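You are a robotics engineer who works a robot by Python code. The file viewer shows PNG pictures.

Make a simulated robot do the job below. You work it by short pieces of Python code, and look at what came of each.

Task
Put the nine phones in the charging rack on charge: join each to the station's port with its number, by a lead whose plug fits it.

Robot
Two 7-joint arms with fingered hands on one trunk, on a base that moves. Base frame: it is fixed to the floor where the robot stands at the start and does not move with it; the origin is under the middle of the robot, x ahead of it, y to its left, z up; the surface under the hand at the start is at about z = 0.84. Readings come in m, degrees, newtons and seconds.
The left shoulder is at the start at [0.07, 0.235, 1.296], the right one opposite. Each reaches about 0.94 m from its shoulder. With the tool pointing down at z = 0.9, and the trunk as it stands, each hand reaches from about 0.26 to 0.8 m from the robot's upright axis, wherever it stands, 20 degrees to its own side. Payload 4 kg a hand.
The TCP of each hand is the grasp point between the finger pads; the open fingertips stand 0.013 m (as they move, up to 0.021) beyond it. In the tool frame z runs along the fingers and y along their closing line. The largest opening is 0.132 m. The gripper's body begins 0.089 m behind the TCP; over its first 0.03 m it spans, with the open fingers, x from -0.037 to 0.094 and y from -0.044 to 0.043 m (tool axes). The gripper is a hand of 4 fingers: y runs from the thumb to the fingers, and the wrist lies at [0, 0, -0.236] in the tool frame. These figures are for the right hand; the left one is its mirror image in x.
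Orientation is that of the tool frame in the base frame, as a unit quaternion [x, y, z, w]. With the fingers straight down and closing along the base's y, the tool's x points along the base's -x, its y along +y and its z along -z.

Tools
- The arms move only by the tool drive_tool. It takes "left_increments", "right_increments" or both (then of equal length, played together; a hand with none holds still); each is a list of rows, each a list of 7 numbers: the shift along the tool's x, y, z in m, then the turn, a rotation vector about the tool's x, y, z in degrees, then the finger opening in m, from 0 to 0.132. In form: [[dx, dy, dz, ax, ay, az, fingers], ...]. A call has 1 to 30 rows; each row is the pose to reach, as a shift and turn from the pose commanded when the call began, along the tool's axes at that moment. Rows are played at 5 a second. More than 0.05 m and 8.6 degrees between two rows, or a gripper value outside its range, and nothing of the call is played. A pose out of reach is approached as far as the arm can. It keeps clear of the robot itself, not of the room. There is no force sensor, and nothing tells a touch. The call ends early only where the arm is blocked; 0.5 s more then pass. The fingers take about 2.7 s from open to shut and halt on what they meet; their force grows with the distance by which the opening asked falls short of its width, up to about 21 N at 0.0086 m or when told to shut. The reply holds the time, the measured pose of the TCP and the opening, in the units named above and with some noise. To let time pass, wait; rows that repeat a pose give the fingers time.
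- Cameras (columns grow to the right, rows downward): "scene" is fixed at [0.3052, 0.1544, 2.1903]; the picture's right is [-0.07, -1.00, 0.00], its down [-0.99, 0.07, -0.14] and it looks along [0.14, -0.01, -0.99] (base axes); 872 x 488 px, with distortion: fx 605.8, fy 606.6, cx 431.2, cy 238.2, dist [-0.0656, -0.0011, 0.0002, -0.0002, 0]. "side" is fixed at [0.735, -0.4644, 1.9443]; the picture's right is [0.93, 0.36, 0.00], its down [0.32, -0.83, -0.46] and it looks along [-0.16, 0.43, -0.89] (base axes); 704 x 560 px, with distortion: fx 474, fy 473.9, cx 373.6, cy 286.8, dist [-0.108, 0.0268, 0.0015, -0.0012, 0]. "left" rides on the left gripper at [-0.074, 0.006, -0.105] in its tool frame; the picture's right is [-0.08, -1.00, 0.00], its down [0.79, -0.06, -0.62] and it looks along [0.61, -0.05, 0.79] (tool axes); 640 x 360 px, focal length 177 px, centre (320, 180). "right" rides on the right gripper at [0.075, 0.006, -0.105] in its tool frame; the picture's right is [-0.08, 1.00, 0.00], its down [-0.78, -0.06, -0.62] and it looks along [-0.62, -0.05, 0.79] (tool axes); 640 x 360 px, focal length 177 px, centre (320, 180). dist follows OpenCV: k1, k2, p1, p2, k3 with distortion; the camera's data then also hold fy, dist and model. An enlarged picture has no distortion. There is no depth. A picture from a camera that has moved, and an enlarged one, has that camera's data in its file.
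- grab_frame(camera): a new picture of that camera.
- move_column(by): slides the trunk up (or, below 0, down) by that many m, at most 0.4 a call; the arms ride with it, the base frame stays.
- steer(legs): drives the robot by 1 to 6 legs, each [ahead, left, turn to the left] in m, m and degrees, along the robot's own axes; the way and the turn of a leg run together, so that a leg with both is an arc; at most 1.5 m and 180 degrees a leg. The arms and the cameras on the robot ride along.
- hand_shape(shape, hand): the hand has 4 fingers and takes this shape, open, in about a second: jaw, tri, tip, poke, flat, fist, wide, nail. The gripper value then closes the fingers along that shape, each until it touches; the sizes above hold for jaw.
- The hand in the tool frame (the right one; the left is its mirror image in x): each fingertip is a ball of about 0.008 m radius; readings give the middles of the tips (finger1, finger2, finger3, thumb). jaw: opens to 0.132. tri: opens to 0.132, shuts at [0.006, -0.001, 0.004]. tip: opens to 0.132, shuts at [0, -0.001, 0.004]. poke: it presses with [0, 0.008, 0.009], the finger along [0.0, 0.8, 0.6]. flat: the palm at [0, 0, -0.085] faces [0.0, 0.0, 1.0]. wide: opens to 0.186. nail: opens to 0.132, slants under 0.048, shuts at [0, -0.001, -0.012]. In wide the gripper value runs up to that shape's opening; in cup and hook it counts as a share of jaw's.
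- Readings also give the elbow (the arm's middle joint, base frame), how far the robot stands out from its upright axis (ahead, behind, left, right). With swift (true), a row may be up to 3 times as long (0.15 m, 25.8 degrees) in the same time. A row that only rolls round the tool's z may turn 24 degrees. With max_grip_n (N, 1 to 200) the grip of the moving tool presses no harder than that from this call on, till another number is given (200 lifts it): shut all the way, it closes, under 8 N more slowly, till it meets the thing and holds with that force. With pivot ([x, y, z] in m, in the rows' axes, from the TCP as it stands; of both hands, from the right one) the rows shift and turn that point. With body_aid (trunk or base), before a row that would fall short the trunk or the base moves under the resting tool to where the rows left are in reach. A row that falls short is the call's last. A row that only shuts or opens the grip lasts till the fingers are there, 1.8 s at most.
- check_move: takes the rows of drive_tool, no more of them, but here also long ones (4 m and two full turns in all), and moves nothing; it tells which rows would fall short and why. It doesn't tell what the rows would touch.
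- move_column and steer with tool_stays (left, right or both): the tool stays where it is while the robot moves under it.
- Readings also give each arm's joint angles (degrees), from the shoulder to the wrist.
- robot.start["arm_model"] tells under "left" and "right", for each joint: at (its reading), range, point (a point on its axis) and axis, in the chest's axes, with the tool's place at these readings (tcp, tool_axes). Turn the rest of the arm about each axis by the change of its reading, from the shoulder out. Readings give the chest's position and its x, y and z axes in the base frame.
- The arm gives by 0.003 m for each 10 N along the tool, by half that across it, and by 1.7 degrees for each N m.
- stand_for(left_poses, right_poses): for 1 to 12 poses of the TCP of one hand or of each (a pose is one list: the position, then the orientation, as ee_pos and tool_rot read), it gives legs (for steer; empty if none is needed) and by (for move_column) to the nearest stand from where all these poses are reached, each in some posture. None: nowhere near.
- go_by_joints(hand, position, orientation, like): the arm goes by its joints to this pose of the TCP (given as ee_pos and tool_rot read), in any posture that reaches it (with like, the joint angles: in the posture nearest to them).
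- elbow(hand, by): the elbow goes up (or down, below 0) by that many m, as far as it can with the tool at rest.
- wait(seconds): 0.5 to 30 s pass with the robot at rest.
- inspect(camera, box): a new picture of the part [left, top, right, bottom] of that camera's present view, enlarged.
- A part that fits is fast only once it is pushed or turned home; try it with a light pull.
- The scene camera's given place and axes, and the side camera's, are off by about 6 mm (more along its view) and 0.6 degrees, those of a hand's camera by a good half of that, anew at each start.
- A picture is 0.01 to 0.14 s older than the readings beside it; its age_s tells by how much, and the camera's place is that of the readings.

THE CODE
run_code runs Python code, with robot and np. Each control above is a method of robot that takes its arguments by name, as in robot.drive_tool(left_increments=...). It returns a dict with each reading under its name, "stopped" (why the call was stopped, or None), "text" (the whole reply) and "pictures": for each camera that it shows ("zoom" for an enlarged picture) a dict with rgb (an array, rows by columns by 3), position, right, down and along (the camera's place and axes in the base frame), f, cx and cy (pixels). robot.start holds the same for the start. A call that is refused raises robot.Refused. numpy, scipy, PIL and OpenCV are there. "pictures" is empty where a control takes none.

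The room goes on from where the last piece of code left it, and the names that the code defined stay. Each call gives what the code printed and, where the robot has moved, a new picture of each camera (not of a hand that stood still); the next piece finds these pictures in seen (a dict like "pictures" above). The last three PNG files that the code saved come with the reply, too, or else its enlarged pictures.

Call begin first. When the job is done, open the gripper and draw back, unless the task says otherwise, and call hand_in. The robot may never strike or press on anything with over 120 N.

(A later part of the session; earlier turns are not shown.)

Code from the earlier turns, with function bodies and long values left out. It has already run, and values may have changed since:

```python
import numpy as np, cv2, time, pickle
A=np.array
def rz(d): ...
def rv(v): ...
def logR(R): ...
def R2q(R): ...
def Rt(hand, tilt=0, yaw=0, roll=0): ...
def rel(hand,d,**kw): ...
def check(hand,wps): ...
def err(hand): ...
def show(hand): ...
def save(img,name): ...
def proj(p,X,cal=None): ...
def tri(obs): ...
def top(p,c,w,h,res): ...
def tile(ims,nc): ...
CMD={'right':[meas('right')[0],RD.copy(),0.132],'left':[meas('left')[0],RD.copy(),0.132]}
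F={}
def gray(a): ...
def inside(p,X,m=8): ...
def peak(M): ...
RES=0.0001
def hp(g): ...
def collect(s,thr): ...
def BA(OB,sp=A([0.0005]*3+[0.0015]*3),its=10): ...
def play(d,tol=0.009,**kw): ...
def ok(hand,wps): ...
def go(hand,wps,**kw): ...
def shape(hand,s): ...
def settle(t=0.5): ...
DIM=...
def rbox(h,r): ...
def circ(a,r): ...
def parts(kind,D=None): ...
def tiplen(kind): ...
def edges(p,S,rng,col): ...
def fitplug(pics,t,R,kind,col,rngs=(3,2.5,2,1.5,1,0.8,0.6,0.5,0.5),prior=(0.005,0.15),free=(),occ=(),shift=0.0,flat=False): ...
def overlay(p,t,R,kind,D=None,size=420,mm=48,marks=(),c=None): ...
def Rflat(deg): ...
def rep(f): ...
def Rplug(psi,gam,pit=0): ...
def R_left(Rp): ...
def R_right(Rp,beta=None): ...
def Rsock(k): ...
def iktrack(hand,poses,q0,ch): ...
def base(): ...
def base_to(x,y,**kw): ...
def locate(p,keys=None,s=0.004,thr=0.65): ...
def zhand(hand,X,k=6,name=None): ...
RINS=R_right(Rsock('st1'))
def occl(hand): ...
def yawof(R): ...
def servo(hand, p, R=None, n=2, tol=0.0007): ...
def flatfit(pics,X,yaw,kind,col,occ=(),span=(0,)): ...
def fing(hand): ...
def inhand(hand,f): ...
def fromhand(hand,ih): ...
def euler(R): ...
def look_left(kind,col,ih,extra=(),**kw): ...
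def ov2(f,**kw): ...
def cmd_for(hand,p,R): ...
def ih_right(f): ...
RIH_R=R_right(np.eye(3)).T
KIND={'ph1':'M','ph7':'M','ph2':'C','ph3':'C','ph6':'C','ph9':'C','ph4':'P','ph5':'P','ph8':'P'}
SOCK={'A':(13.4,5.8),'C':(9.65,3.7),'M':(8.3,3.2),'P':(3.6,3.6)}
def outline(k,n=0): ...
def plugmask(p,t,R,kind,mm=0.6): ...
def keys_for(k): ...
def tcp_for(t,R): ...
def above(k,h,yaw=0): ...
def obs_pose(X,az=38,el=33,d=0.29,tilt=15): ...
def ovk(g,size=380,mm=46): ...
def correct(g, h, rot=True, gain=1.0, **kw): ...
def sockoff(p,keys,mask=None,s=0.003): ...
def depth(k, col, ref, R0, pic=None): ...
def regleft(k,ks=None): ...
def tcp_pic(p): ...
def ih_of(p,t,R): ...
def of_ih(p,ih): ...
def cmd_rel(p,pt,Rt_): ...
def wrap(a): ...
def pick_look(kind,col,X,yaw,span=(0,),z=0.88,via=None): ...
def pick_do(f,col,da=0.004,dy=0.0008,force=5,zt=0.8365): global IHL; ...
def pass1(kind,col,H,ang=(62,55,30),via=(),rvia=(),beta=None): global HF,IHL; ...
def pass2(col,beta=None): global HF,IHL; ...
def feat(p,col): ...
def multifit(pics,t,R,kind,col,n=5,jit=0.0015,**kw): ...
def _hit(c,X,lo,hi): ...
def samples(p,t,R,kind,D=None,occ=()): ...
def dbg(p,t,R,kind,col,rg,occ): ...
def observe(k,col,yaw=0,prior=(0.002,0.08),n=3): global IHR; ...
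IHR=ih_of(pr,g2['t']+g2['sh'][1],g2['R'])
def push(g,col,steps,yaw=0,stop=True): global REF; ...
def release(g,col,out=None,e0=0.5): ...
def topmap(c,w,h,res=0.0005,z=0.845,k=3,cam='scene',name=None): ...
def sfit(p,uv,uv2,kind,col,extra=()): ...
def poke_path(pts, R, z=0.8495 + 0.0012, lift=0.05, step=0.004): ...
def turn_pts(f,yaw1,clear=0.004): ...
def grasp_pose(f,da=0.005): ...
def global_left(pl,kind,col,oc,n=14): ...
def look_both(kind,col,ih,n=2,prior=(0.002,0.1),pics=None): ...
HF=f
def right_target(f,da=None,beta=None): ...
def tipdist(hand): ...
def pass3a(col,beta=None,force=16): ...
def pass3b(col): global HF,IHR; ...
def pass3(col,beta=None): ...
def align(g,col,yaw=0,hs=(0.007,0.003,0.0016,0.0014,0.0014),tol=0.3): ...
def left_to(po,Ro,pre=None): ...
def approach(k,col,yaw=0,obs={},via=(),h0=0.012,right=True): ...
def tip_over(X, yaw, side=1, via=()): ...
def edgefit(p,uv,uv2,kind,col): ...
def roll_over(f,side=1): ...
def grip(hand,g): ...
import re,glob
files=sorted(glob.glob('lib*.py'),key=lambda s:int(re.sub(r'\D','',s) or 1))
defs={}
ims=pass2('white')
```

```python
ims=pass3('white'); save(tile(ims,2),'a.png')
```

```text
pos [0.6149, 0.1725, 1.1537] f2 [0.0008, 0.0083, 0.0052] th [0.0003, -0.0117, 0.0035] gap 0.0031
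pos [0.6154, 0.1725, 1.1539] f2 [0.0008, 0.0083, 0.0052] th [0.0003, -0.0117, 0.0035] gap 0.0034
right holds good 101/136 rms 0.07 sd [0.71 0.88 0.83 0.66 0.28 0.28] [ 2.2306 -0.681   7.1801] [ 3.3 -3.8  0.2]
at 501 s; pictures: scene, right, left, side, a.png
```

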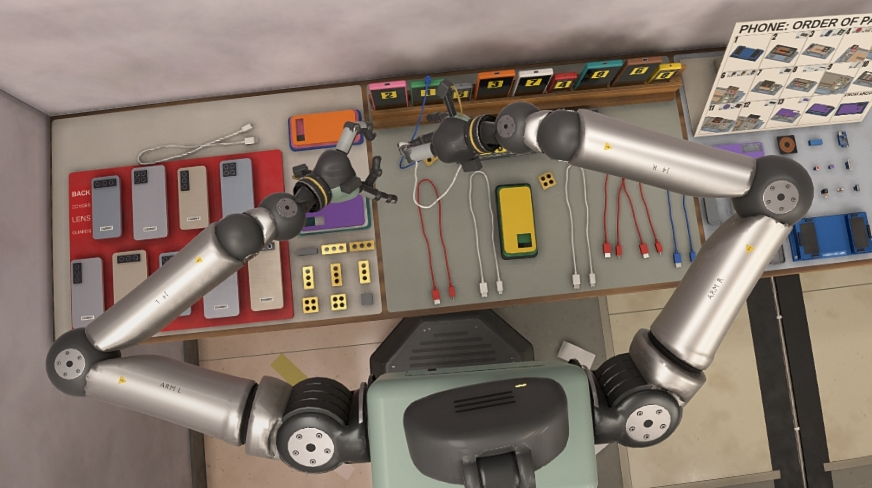

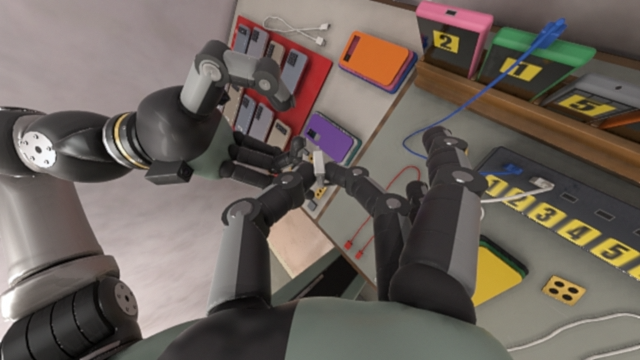

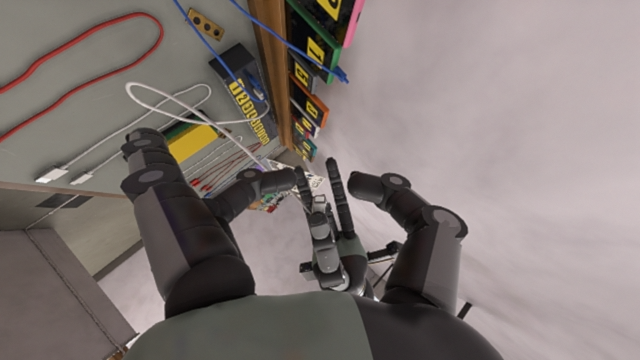

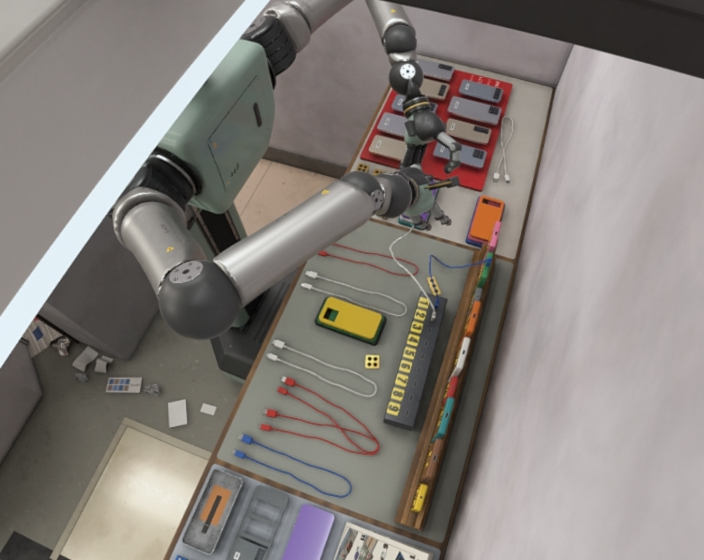

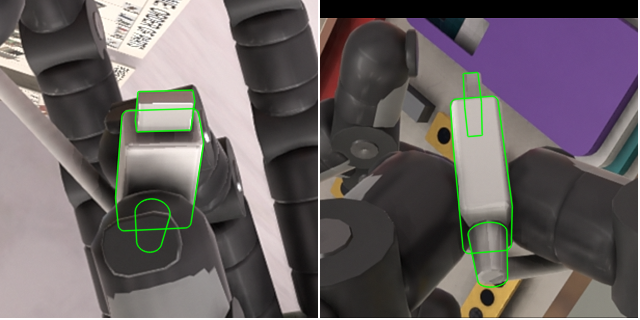

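```python
k='ph2'
pt,Rtg=tcp_for(*above(k,0.03,0)); print(pt, base())
hi=A([pt[0],pt[1],max(pt[2]+0.02,1.09)])
print(check('right',[(hi+[-0.06,0.02,0.03],Rtg),(hi,Rtg),(pt,Rtg),(pt-[0,0,0.04],Rtg)]))
po,Ro=obs_pose(F[k]+[0,0,0.015],az=45,el=33,d=0.30); print(po)
r=robot.stand_for(right_poses=[list(map(float,np.r_[pt,R2q(Rtg)])),list(map(float,np.r_[pt-[0,0,0.04],R2q(Rtg)]))],left_poses=[list(map(float,np.r_[po,R2q(Ro)]))]); print(r['text'])
show('right'); show('left')
```

```text
[0.788  0.2111 1.0809] [ 0.0992  0.1005 -0.1   ]
every row is in reach
right fingertips at the last pose, as now bent (base frame): [[0.711, 0.182, 1.034], [0.779, 0.211, 1.036], [0.709, 0.226, 1.049], [0.799, 0.212, 1.036]]
[0.6842 0.3238 1.1219]
legs: [[0.15, 0.0, 0.0]]
by: 0.0
right pos [0.6154, 0.1725, 1.1539] err [ 0.7 -0.8 -0.2] [ 0.06  0.3  -0.  ] gap 0.0034 q [120.0, 33.9, -110.7, 113.4, -28.6, 15.8, -117.1] elb [0.4413, -0.307, 1.4136]
left pos [0.63, 0.2304, 1.1277] err [ 1.  -1.   1.2] [-0.03 -0.27 -0.09] gap 0.0339 q [115.3, 74.6, -115.3, 136.0, -25.6, -9.2, -45.2] elb [0.2822, 0.6619, 1.3088]
at 501 s; pictures: scene, side
```

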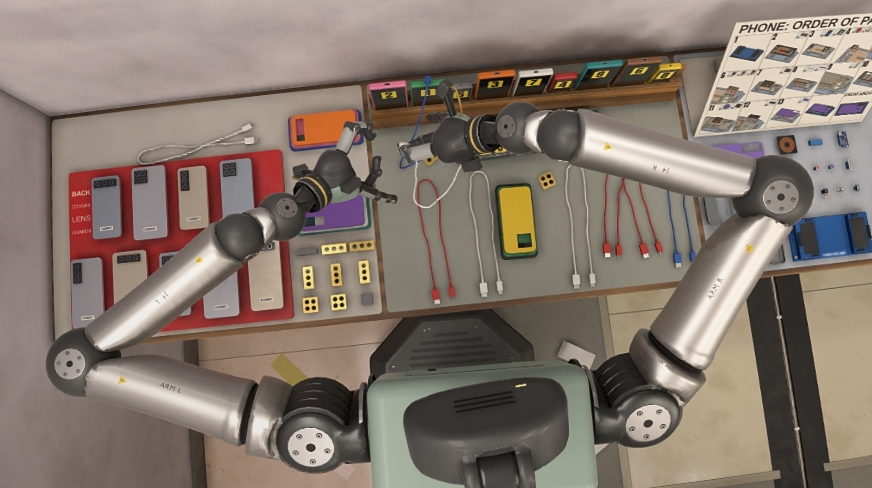

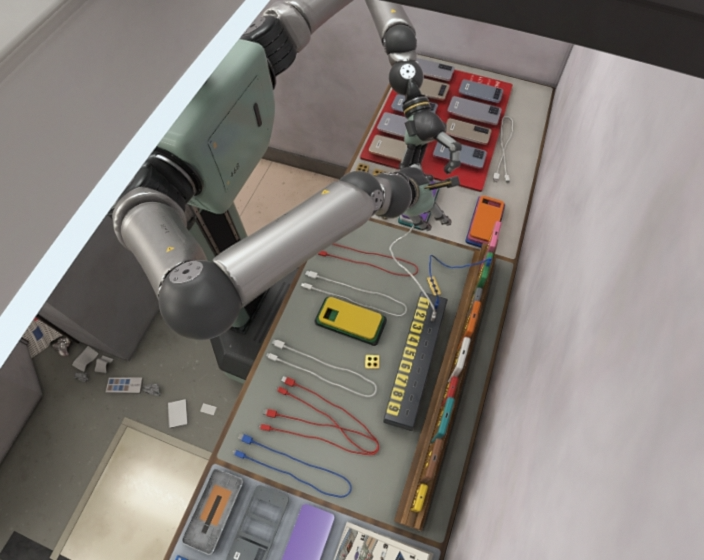

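```python
go('left',[(CMD['left'][0]+[-0.03,0.07,0.0],None,0.06)])
base_to(0.125,0.16,tool_stays='right')
g=approach('ph2','white',obs=dict(az=45,el=33,d=0.30)); save(tile(ovk(g),2),'a.png'); show('right')
```

```text
base [0.1241 0.1592 0.2   ] [0.565, 0.288, 0.655, 0.536]
pos [0.7882, 0.2103, 1.0801] f2 [0.0008, 0.0083, 0.0052] th [0.0003, -0.0117, 0.0035] gap 0.003
ph2 h 9.57 w 0.12 n 1.21 | ang [ 4.1  0.6 -1.3] | 94/174 ray 0.27 sock [0.36 0.74] off [-0.2 -1.9] [-0.7  1.8] | ih [ 2.2 -0.8  7.6] [ 7.8 -2.8 -1.3]
right pos [0.7879, 0.2112, 1.0617] err [-0.1  0.1 -1.2] [ 0.04 -0.04  0.12] gap 0.003 q [108.1, -5.9, -122.3, 41.6, -64.0, 53.6, -37.2] elb [0.5264, -0.0149, 1.3622]
at 519 s; pictures: scene, right, left, side, a.png
```

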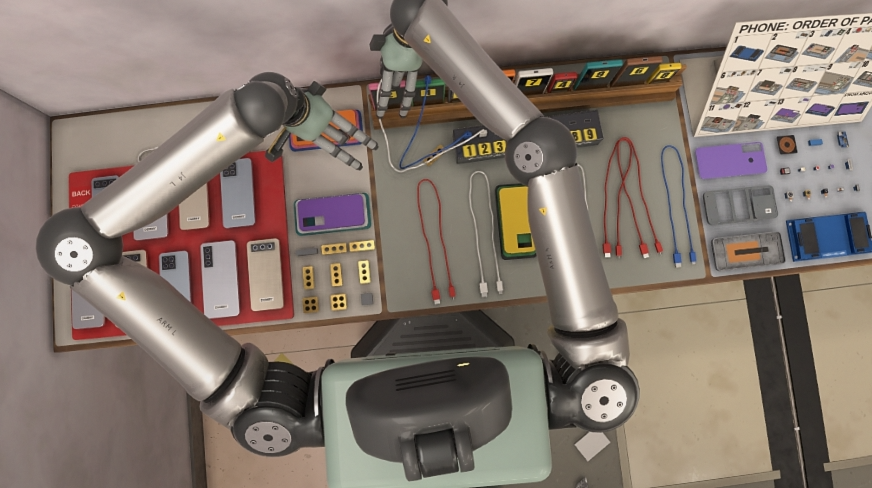

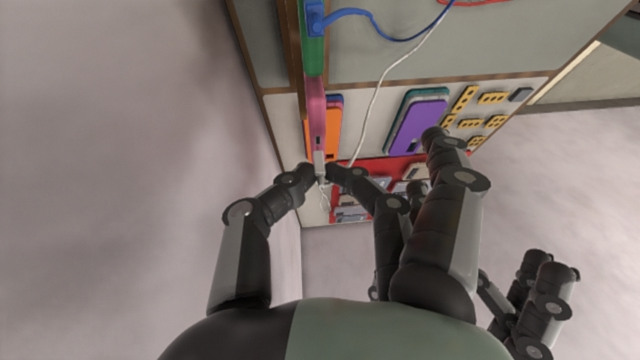

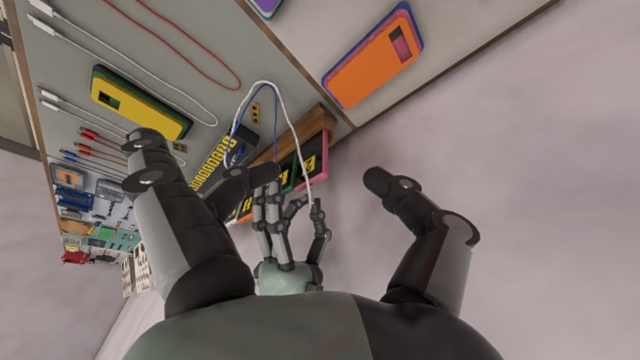

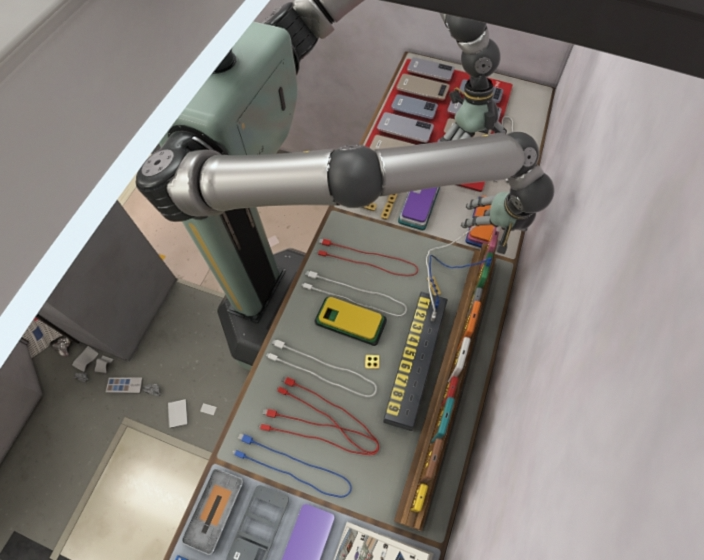

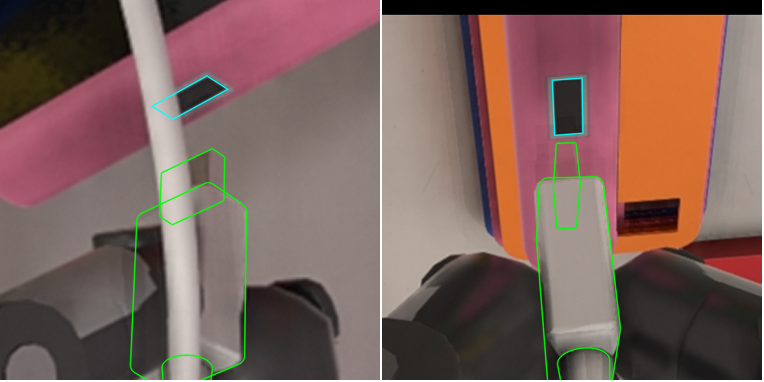

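```python
po,Ro=obs_pose(F['ph2']+[0,0,0.015],az=62,el=33,d=0.30)
print(check('left',[(po,Ro)]))
go('left',[(po,Ro)],step=0.015); settle()
g=observe('ph2','white',prior=(0.002,0.15),n=5); save(tile(ovk(g),2),'a.png')
```

```text
every row is in reach
left fingertips at the last pose, as now bent (base frame): [[0.62, 0.323, 1.127], [0.688, 0.332, 1.124], [0.64, 0.284, 1.139], [0.757, 0.369, 1.125]]
ph2 h 9.85 w 0.01 n 1.65 | ang [ 1.6 -0.2 -1. ] | 103/167 ray 0.22 sock [0.56 0.72] off [ 0.4 -1.3] [-0.7  1.9] | ih [ 1.8 -0.8  8.3] [ 3.9 -4.  -1.4]
at 521 s; pictures: scene, left, side, a.png
```

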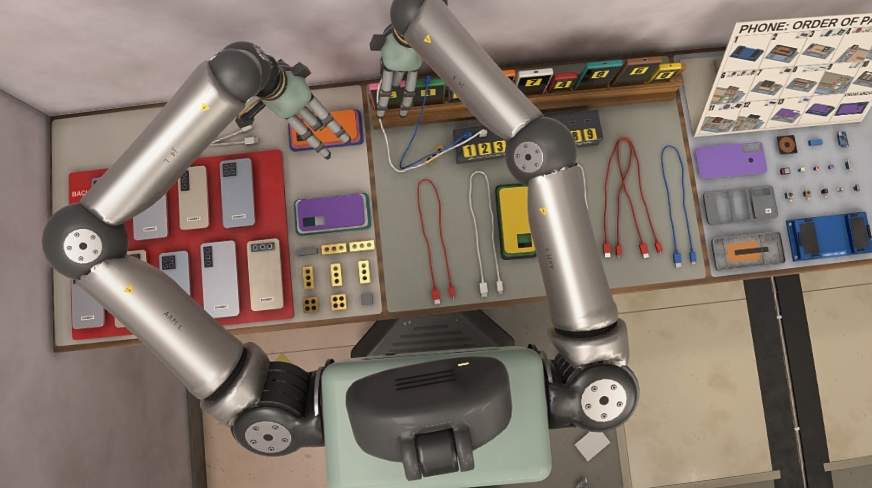

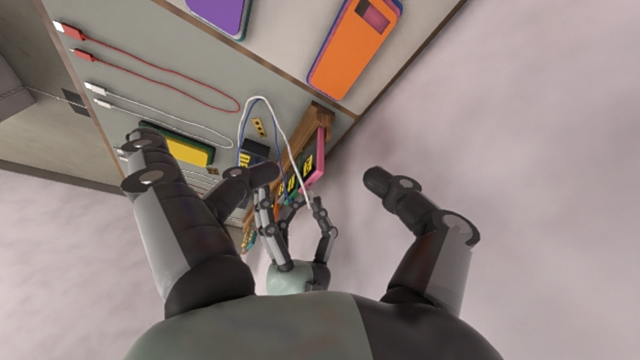

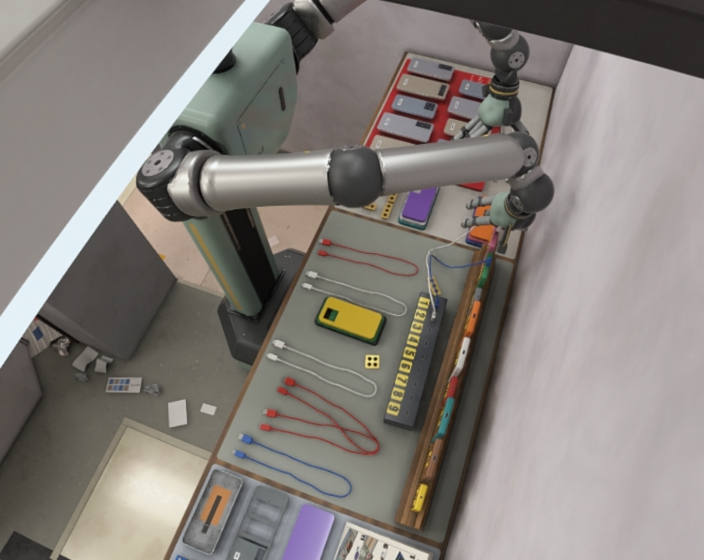

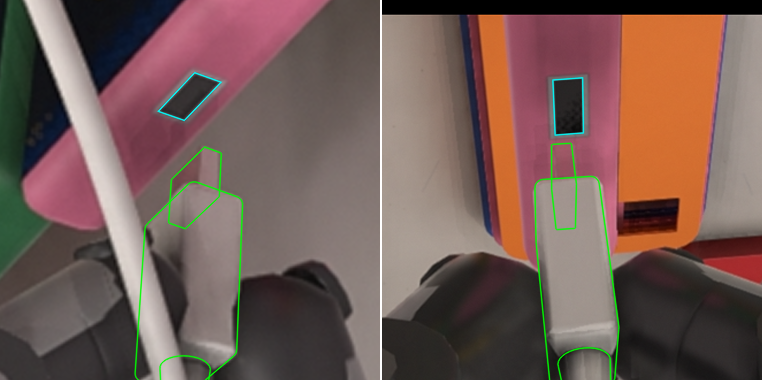

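```python
g,okk=align(g,'white',tol=0.4); print(okk); save(tile(ovk(g,size=460,mm=36),2),'a.png'); print(err('right'))
```

```text
ph2 h 7.27 w 0.77 n 0.09 | ang [-0.3  0.1  0.8] | 120/169 ray 0.22 sock [0.54 0.49] off [ 0.5 -1.4] [-1.4  2.1] | ih [ 2.  -0.7  8. ] [ 4.  -4.1 -0.6]
ph2 h 2.80 w -0.14 n 0.40 | ang [-0.1  1.2  1. ] | 123/169 ray 0.26 sock [0.38 0.28] off [ 0.5 -1.3] [-1.  -1.3] | ih [ 2.8 -0.6  6.6] [ 5.5 -3.1  0.3]
ph2 h -0.46 w -1.48 n -0.38 | ang [-1.8  0.7  4.9] | 39/173 ray 2.00 sock [0.3  0.02] off [ 0.4 -1.3] [2.8 0.4] | ih [ 6.3 -0.4  8.2] [ 0.5 -3.4  1.5]
doubtful fit
False
(array([ 1. ,  0.5, -2.3]), array([-0.1 ,  0.3 ,  0.18]))
at 524 s; pictures: scene, right, side, a.png
```

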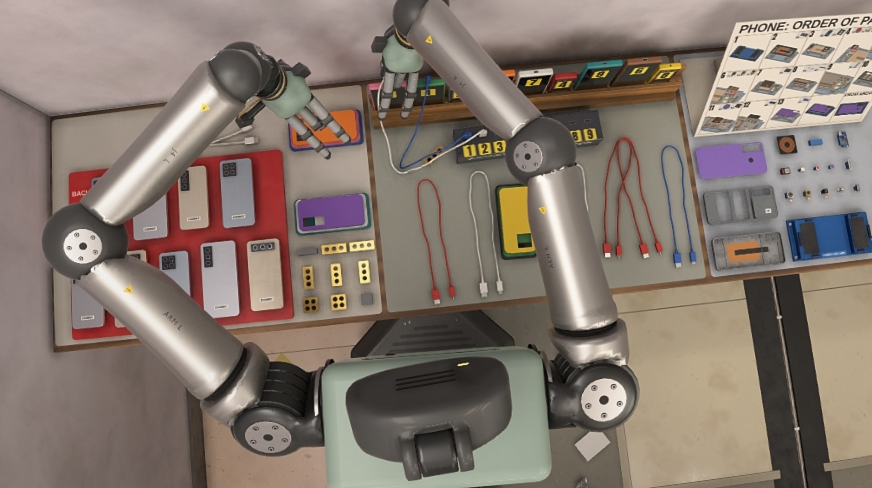

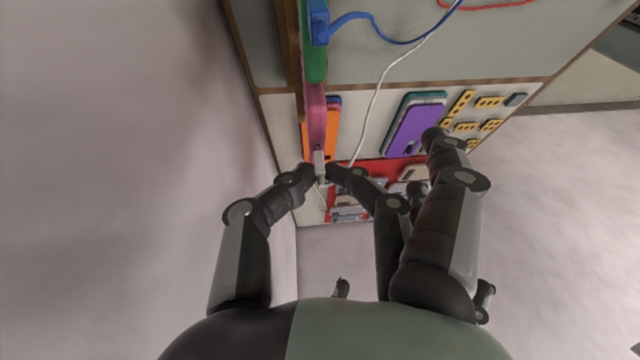

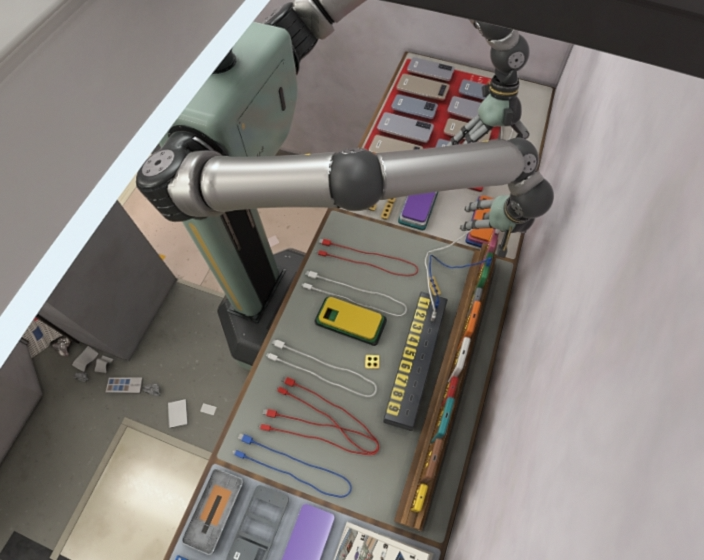

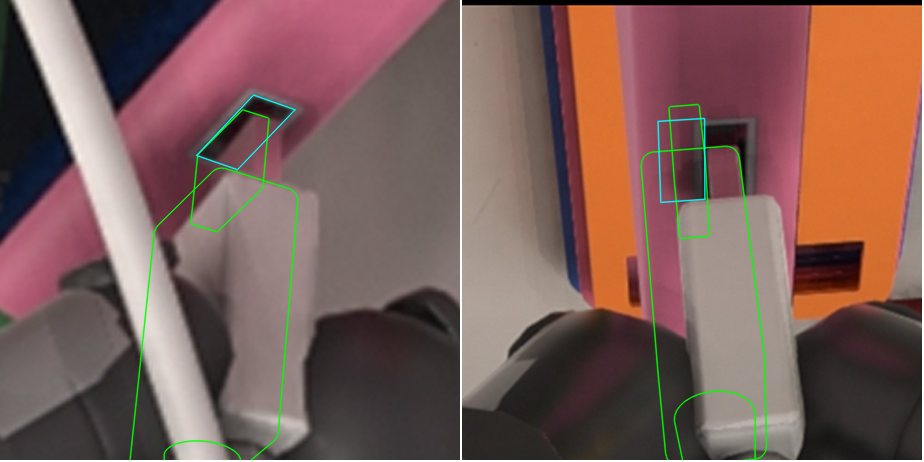

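```python
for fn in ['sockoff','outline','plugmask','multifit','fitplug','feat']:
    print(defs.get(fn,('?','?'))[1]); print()
def crop(p,X,mm=24,size=480):
    return overlay(p,A(X),np.eye(3),None,size=size,mm=mm,c=A(X))
pl=zhand('left',F['ph2']+[0,0,0.006],6); pr=zhand('right',F['ph2']+[0,0,0.006],6)
save(tile([crop(pl,F['ph2']+[0,0,0.004]),crop(pr,F['ph2']+[0,0,0.004])],2),'a.png'); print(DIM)
```

```text
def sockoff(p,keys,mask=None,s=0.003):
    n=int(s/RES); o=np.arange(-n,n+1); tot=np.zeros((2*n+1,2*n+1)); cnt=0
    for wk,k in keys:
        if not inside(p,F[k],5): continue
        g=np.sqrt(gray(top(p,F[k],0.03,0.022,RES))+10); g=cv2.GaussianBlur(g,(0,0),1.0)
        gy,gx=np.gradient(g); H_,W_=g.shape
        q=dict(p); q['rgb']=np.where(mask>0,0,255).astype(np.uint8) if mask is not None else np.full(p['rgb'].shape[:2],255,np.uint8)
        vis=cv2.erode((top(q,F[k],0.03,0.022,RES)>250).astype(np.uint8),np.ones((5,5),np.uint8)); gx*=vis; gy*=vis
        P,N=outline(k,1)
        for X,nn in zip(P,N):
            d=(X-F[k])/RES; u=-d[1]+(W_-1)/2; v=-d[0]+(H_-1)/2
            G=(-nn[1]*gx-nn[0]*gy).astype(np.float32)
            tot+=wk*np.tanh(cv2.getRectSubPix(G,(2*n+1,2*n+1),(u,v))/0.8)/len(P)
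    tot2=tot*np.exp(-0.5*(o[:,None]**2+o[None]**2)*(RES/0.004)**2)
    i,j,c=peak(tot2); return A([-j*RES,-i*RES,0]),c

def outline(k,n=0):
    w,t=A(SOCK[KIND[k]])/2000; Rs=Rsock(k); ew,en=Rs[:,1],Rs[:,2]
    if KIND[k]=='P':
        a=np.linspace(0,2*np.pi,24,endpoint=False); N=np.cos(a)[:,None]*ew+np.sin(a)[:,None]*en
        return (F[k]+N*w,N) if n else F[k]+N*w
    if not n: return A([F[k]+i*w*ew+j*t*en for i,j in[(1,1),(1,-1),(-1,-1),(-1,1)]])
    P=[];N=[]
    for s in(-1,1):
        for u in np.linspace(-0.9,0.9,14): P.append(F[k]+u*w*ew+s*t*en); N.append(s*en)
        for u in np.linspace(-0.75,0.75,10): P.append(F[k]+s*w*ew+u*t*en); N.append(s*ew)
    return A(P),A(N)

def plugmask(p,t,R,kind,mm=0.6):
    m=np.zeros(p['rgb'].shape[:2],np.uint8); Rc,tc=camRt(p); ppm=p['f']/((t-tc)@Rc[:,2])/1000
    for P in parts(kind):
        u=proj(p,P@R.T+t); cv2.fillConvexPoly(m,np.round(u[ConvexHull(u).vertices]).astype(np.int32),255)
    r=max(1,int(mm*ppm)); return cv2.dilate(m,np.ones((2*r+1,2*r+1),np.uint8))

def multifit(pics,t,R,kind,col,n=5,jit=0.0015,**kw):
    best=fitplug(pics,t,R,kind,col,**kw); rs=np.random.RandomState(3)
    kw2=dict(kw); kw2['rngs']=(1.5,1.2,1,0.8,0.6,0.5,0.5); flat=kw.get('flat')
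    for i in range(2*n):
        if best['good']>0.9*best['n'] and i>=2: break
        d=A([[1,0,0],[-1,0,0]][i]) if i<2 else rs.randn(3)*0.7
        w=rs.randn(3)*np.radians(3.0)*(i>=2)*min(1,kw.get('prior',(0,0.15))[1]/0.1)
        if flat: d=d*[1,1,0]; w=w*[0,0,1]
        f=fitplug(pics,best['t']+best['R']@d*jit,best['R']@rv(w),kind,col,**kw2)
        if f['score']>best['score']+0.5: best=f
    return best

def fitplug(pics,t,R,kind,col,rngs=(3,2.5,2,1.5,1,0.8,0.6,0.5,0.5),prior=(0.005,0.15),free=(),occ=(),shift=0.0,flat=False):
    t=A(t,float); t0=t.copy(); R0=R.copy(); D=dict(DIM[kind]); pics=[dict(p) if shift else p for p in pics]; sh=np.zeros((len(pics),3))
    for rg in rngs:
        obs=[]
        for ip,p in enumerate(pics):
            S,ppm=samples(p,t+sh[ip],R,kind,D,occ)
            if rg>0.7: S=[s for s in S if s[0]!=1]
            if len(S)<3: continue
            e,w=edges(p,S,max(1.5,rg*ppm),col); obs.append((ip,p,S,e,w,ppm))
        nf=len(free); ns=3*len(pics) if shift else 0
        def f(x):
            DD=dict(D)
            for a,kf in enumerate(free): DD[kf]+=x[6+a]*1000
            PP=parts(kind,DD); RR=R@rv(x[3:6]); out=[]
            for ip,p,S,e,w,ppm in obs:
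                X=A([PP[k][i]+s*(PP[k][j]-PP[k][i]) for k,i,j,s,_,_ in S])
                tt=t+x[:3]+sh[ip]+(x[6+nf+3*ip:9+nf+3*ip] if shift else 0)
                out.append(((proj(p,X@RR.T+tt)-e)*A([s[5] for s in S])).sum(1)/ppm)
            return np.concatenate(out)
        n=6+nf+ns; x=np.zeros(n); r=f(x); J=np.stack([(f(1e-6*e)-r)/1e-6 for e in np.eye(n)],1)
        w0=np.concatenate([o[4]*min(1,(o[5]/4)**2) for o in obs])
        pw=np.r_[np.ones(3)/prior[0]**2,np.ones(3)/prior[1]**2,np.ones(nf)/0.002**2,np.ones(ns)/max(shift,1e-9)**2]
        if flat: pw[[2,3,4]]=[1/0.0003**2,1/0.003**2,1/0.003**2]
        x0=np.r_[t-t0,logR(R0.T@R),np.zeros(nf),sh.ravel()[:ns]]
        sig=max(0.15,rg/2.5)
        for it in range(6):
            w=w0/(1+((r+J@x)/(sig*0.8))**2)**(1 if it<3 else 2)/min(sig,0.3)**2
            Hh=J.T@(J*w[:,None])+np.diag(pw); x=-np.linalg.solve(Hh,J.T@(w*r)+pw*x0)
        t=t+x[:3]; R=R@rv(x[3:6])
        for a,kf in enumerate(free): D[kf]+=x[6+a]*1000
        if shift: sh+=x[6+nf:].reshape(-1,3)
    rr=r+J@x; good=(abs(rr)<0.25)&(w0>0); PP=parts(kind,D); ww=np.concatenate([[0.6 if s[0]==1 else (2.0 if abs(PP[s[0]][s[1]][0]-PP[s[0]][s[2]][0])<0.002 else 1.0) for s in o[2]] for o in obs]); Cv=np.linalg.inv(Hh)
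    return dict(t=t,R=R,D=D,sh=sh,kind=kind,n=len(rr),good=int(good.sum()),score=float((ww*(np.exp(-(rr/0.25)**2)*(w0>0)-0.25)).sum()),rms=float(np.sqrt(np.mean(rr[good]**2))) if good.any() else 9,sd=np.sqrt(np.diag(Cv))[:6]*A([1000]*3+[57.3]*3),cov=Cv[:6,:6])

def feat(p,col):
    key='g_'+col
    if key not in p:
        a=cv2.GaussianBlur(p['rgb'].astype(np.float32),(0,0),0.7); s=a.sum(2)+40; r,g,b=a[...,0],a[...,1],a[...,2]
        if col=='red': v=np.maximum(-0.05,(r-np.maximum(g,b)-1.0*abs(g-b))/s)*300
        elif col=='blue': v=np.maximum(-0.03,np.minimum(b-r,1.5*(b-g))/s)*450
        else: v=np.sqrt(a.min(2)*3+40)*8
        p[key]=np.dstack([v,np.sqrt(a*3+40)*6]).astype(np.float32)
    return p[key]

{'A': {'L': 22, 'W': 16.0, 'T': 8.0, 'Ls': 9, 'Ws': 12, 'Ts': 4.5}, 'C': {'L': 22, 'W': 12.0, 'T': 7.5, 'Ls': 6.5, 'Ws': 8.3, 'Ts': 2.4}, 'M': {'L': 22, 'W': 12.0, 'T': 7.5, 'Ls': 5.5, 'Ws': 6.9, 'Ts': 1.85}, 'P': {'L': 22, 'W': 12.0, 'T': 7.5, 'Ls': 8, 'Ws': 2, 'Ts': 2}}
at 524 s; pictures: a.png
```

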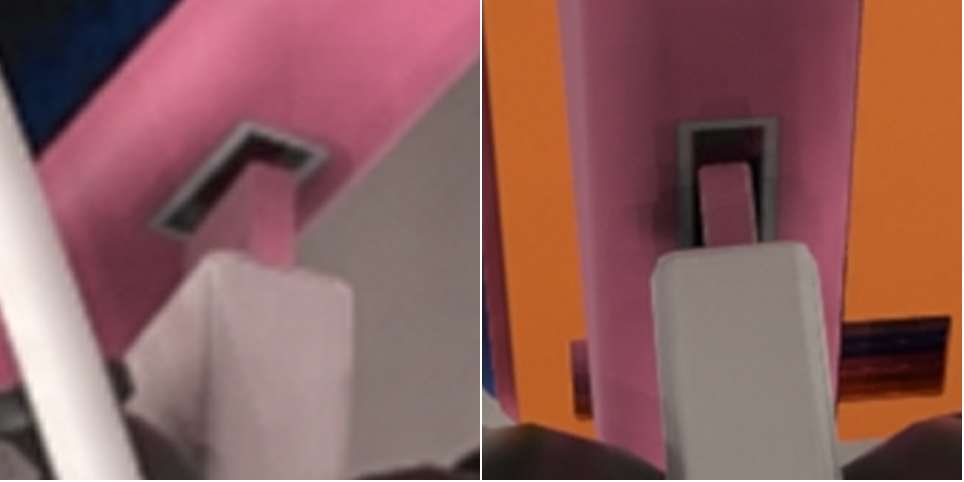

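```python
src='''
OFFS={}
def sockoff(p,keys,mask=None,s=0.0045,o0=None,sg=0.0009):
    n=int(s/RES); o=np.arange(-n,n+1); tot=np.zeros((2*n+1,2*n+1)); cnt=0
    for wk,k in keys:
        if not inside(p,F[k],5): continue
        g=np.sqrt(gray(top(p,F[k],0.034,0.026,RES))+10); g=cv2.GaussianBlur(g,(0,0),1.0)
        gy,gx=np.gradient(g); H_,W_=g.shape
        q=dict(p); q['rgb']=np.where(mask>0,0,255).astype(np.uint8) if mask is not None else np.full(p['rgb'].shape[:2],255,np.uint8)
        vis=cv2.erode((top(q,F[k],0.034,0.026,RES)>250).astype(np.uint8),np.ones((5,5),np.uint8)); gx*=vis; gy*=vis
        P,N=outline(k,1)
        for X,nn in zip(P,N):
            d=(X-F[k])/RES; u=-d[1]+(W_-1)/2; v=-d[0]+(H_-1)/2
            G=(-nn[1]*gx-nn[0]*gy).astype(np.float32)
            tot+=wk*np.tanh(cv2.getRectSubPix(G,(2*n+1,2*n+1),(u,v))/0.8)/len(P)
    if o0 is None: W=np.exp(-0.5*(o[:,None]**2+o[None]**2)*(RES/0.004)**2); i,j,c=peak(tot*W); return A([-j*RES,-i*RES,0]),c
    W=np.exp(-0.5*((-o[:,None]*RES-o0[0])**2+(-o[None]*RES-o0[1])**2)/(2*sg)**2)
    i0,j0=np.unravel_index(np.argmax(tot*W),tot.shape); r=max(2,int(0.0004/RES))
    M=np.zeros_like(tot); M[max(0,i0-r):i0+r+1,max(0,j0-r):j0+r+1]=1
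    i,j,c=peak(np.where(M>0,tot*W**0.15,0)); return A([-j*RES,-i*RES,0]),c

def observe(k,col,yaw=0,prior=(0.0007,0.035),n=2,fresh=False,pics=None):
    global IHR
    fresh=fresh or prior[0]>0.0015
    kind=KIND[k]; t,R=fromhand('right',IHR); mid=(t-R[:,0]*0.011+F[k])/2
    pics=pics or [zhand('left',mid,6),zhand('right',mid,6 if t[2]-F[k][2]<0.036 else 4.5)]; oc=occl('right')
    t,R=of_ih(pics[1],IHR)
    if fresh: OFFS.clear(); f=multifit(pics,t,R,kind,col,n=n,occ=oc,shift=0.001,prior=prior)
    else:
        # the right camera rides with the plug; the left one is off by a nearly fixed amount
        pl=dict(pics[0]); dl=OFFS.get('dl',np.zeros(3)); pl['position']=A(pl['position'])-dl
        f=fitplug([pl,pics[1]],t,R,kind,col,occ=oc,shift=0.0006,prior=prior,rngs=(1.3,1.0,0.8,0.6,0.5,0.5)); f['sh'][0]+=dl
    P2=[]; offs=[]; cs=[]
    for ip,(p,s) in enumerate(zip(pics,f['sh'])):
        off,c=sockoff(p,keys_for(k),plugmask(p,f['t']+s,f['R'],kind,0.4),o0=OFFS.get(ip)); offs.append(off); cs.append(c)
        q=dict(p); q['position']=A(p['position'])-off; P2.append(q)
    X,e=tri([(q,proj(p,f['t']+s)) for q,p,s in zip(P2,pics,f['sh'])])
    g=fitplug(P2,X,f['R'],kind,col,occ=oc,shift=0.00015,prior=(0.002,prior[1]),rngs=(0.8,0.6,0.5,0.5)); g['pics']=P2; g['raw']=pics
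    if g['good']>0.5*g['n'] or fresh:
        new=ih_of(pics[1],f['t']+f['sh'][1],f['R']); a=1.0 if fresh else 0.4
        IHR=(IHR[0]+(new[0]-IHR[0])*a,IHR[1]@rv(logR(IHR[1].T@new[1])*a))
        OFFS.update({0:offs[0],1:offs[1],'dl':f['sh'][0]-f['sh'][1]})
    Rs=rz(yaw)@Rsock(k); tip=g['t']+g['R'][:,0]*tiplen(kind); g['tip']=tip; g['Rs']=Rs; g['k']=k
    d=Rsock(k).T@(tip-F[k])*1000; g['d']=d; g['ang']=np.degrees(logR(Rs.T@g['R'])); g['cs']=cs; g['gapray']=e[0]
    print('%s h %.2f w %.2f n %.2f | ang %s | %d/%d ray %.2f sock %s off %s %s | ih %s %s | err %s'%(k,-d[0],d[1],d[2],g['ang'].round(1),g['good'],g['n'],e[0],np.round(cs,2),(offs[0][:2]*1000).round(1),(offs[1][:2]*1000).round(1),(IHR[0]*1000).round(1),euler(RIH_R.T@IHR[1]),err('right')[0]))
    return g
'''
open('lib29.py','w').write(src); exec(src)
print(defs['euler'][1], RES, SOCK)
from scipy.spatial.transform import Rotation as _Ro
IHR=(A([0.002,-0.0007,0.008]),RIH_R@rv(np.radians([4.0,-4.1,-0.6]))); print(euler(RIH_R.T@IHR[1]))
OFFS.update({0:A([0.0005,-0.0013,0]),1:A([-0.001,0.002,0])})
g=observe('ph2','white'); g=observe('ph2','white'); save(tile(ovk(g,size=460,mm=36),2),'a.png')
```

```text
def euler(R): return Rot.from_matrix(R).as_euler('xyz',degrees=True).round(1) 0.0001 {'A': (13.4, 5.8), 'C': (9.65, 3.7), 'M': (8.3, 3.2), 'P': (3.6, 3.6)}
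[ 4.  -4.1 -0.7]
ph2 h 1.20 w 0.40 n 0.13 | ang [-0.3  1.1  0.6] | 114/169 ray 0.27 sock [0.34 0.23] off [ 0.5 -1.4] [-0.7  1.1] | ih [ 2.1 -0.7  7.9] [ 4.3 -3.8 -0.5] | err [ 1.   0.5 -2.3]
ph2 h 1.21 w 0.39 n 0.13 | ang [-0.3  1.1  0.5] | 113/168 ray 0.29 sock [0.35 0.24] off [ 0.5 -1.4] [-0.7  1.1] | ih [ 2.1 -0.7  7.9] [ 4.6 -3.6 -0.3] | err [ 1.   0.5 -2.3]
at 524 s; pictures: a.png
```

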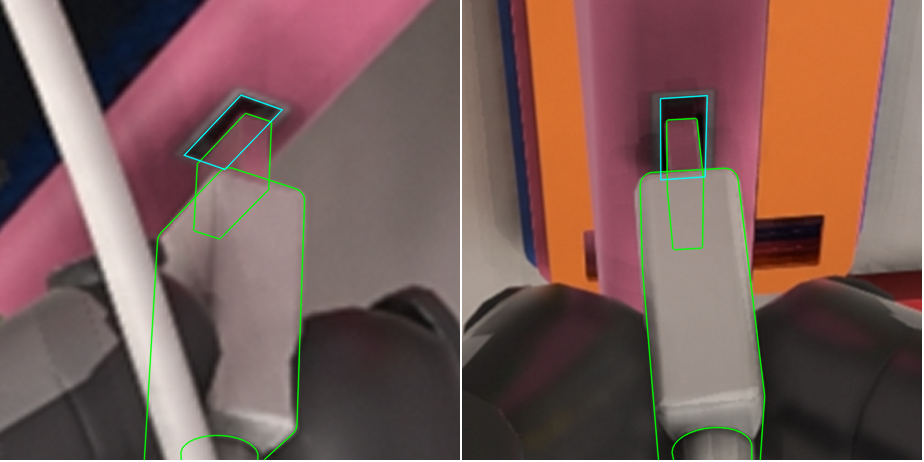

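```python
CMD_save=CMD['right'][0].copy()
rel('right',[0,-0.0004,-0.0005]); 
out=push(g,'white',[0.0025,0.003,0.003,0.002,0.0015]); save(tile([ov2(f,size=300,mm=46)[0] for f in out],3),'a.png')
```

```text
ph2 depth -0.28 of 6.5 miss 0.53 ang [-1.5 -0.1 -0.6] 46/64 | cmd z 1.0515 err [ 0.1  1.1 -0. ] gap 0.003
ph2 depth 1.04 of 6.5 miss 0.31 ang [-1.   0.2 -0.5] 46/65 | cmd z 1.0485 err [0.5 0.6 1.3] gap 0.0034
ph2 depth 2.62 of 6.5 miss 0.12 ang [-1.3 -0.4 -1.1] 45/63 | cmd z 1.0455 err [1.5 1.8 3.6] gap 0.0035
ph2 depth 3.30 of 6.5 miss 0.01 ang [-1.1 -0.5 -0.8] 45/63 | cmd z 1.0435 err [1.5 0.9 4.4] gap 0.0035
ph2 depth 5.73 of 6.5 miss 0.39 ang [-1.  -0.9 -1.2] 45/64 | cmd z 1.0420 err [1.4 0.1 3.3] gap 0.0035
at 529 s; pictures: scene, right, side, a.png
```

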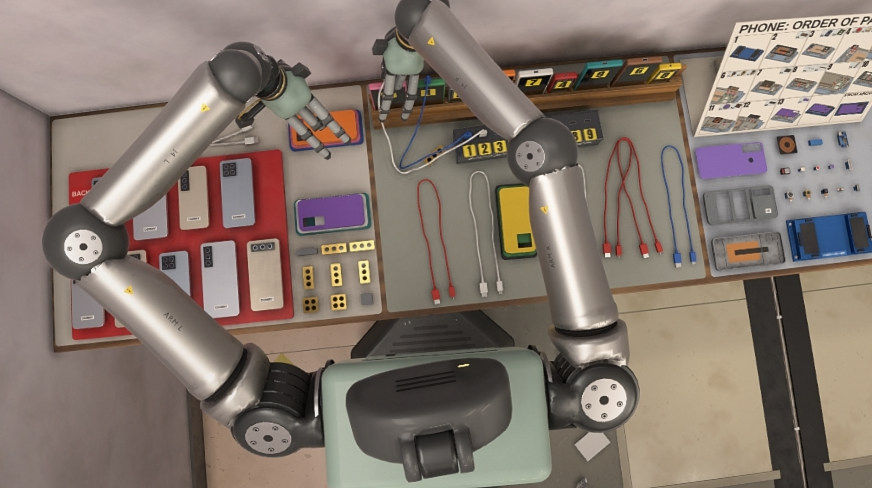

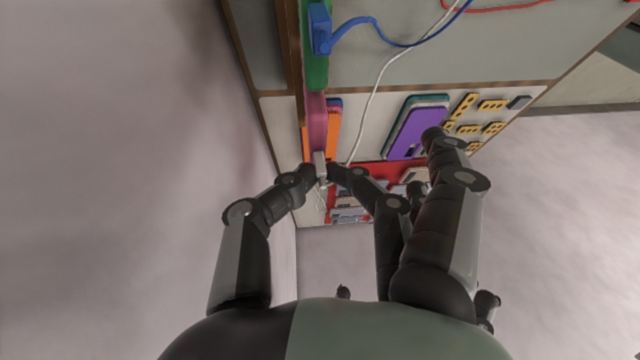

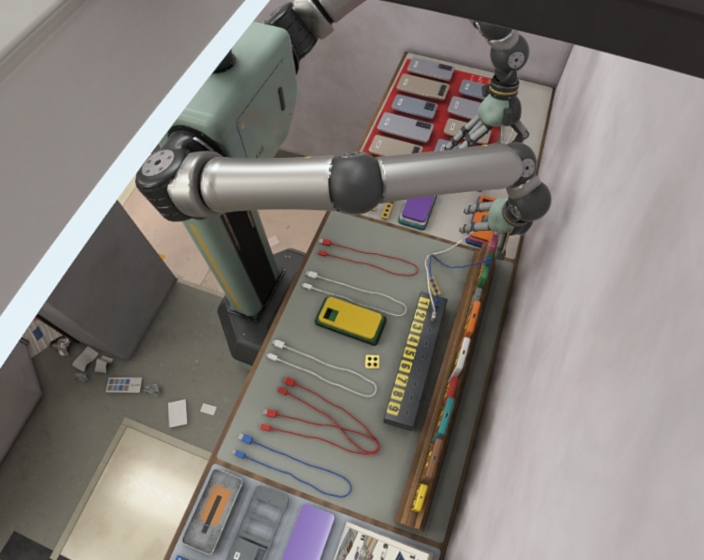

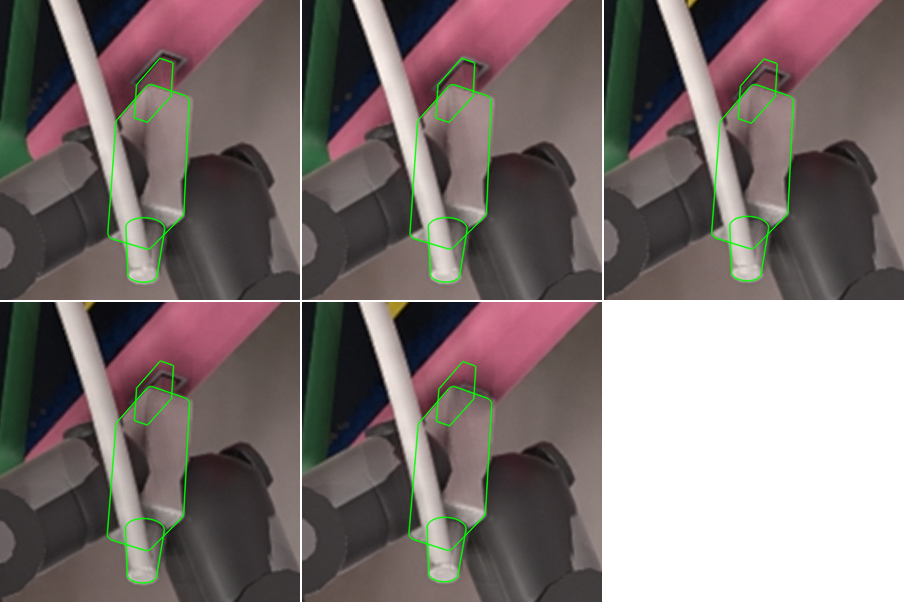

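```python
out=push(g,'white',[0.0012,0.001])
o2=release(g,'white',e0=-0.5); save(tile([ov2(f,size=300,mm=46)[0] for f in out+o2],4),'a.png')
```

```text
ph2 depth 6.82 of 6.5 miss 0.63 ang [-1.8 -1.  -0.6] 47/64 | cmd z 1.0408 err [-0.7  0.8  2.6] gap 0.0035
ph2 depth 7.34 of 6.5 miss 0.03 ang [-1.6 -0.8 -0.9] 42/61 | cmd z 1.0398 err [0.8 1.7 3.4] gap 0.0039
ph2 depth 6.35 of 6.5 miss 0.30 ang [-1.4 -0.8 -1.3] 37/61 | cmd z 1.0440 err [ 1.3  1.3 -0.3] gap 0.0039
ph2 depth 6.79 of 6.5 miss 0.02 ang [-1.4 -0.9 -0.5] 37/62 | cmd z 1.0452 err [ 1.6  2.4 -0.3] gap 0.0039
ph2 depth 6.65 of 6.5 miss 0.35 ang [ 0.5  0.3 -2.1] 61/83 | cmd z 1.1332 err [ 1.   2.2 -2.2] gap 0.0291
at 539 s; pictures: scene, right, side, a.png
```

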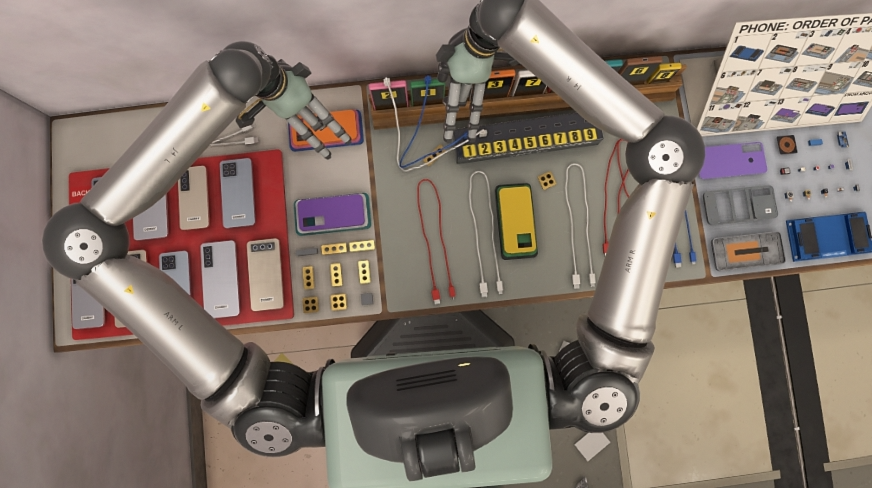

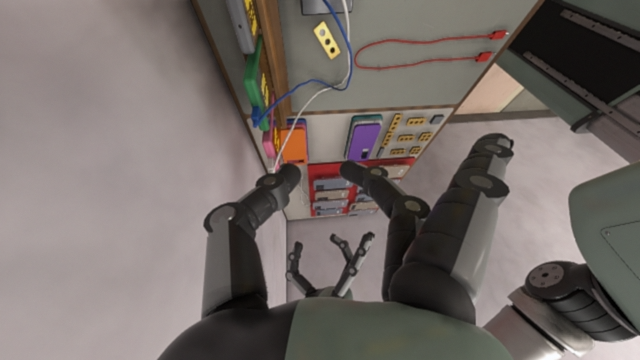

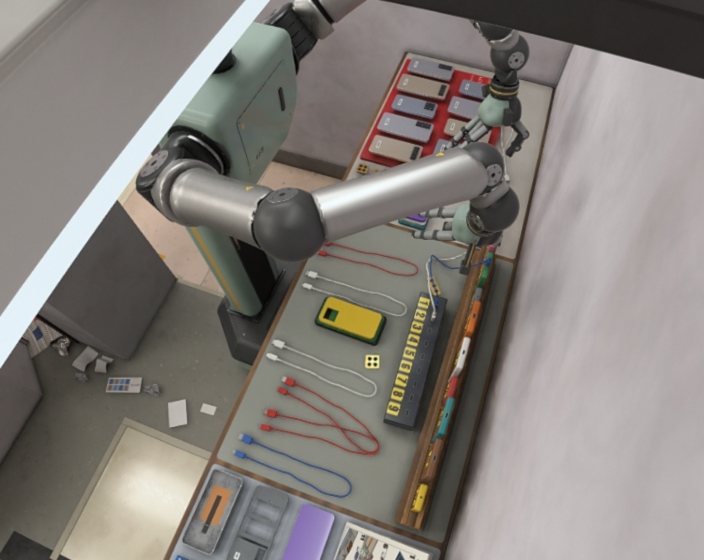

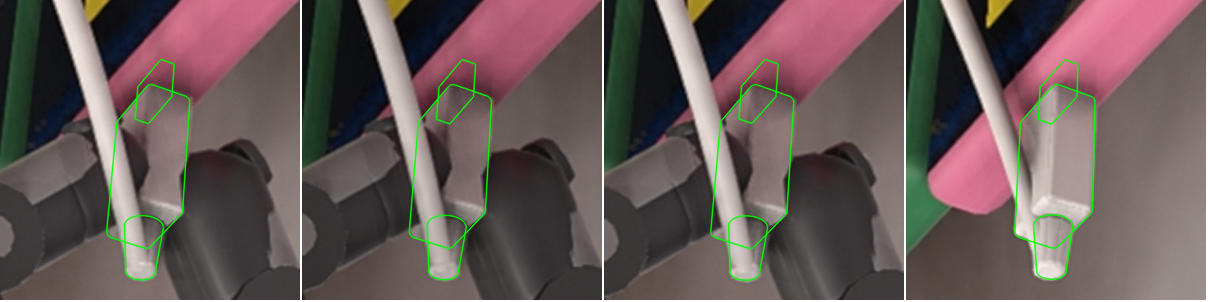

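```python
go('right',[([0.62,0.02,1.17],RINS)])
go('left',[([0.62,0.42,1.12],Rt('left',10,-40)),([0.52,0.40,1.12],Rt('left',0,0))])
im,p=topmap([0.76,0.68],0.46,0.22,res=0.0005,k=3,name='a.png'); show('left'); print(base())
```

```text
left pos [0.5195, 0.3987, 1.1227] err [-0.5 -1.3  2.7] [0.23 0.11 0.23] gap 0.0601 q [145.0, 48.6, -122.8, 131.5, -76.0, 32.6, 76.8] elb [0.3497, 0.6384, 1.467]
[0.1241 0.1592 0.1   ]
at 543 s; pictures: scene, right, left, side, a.png
```

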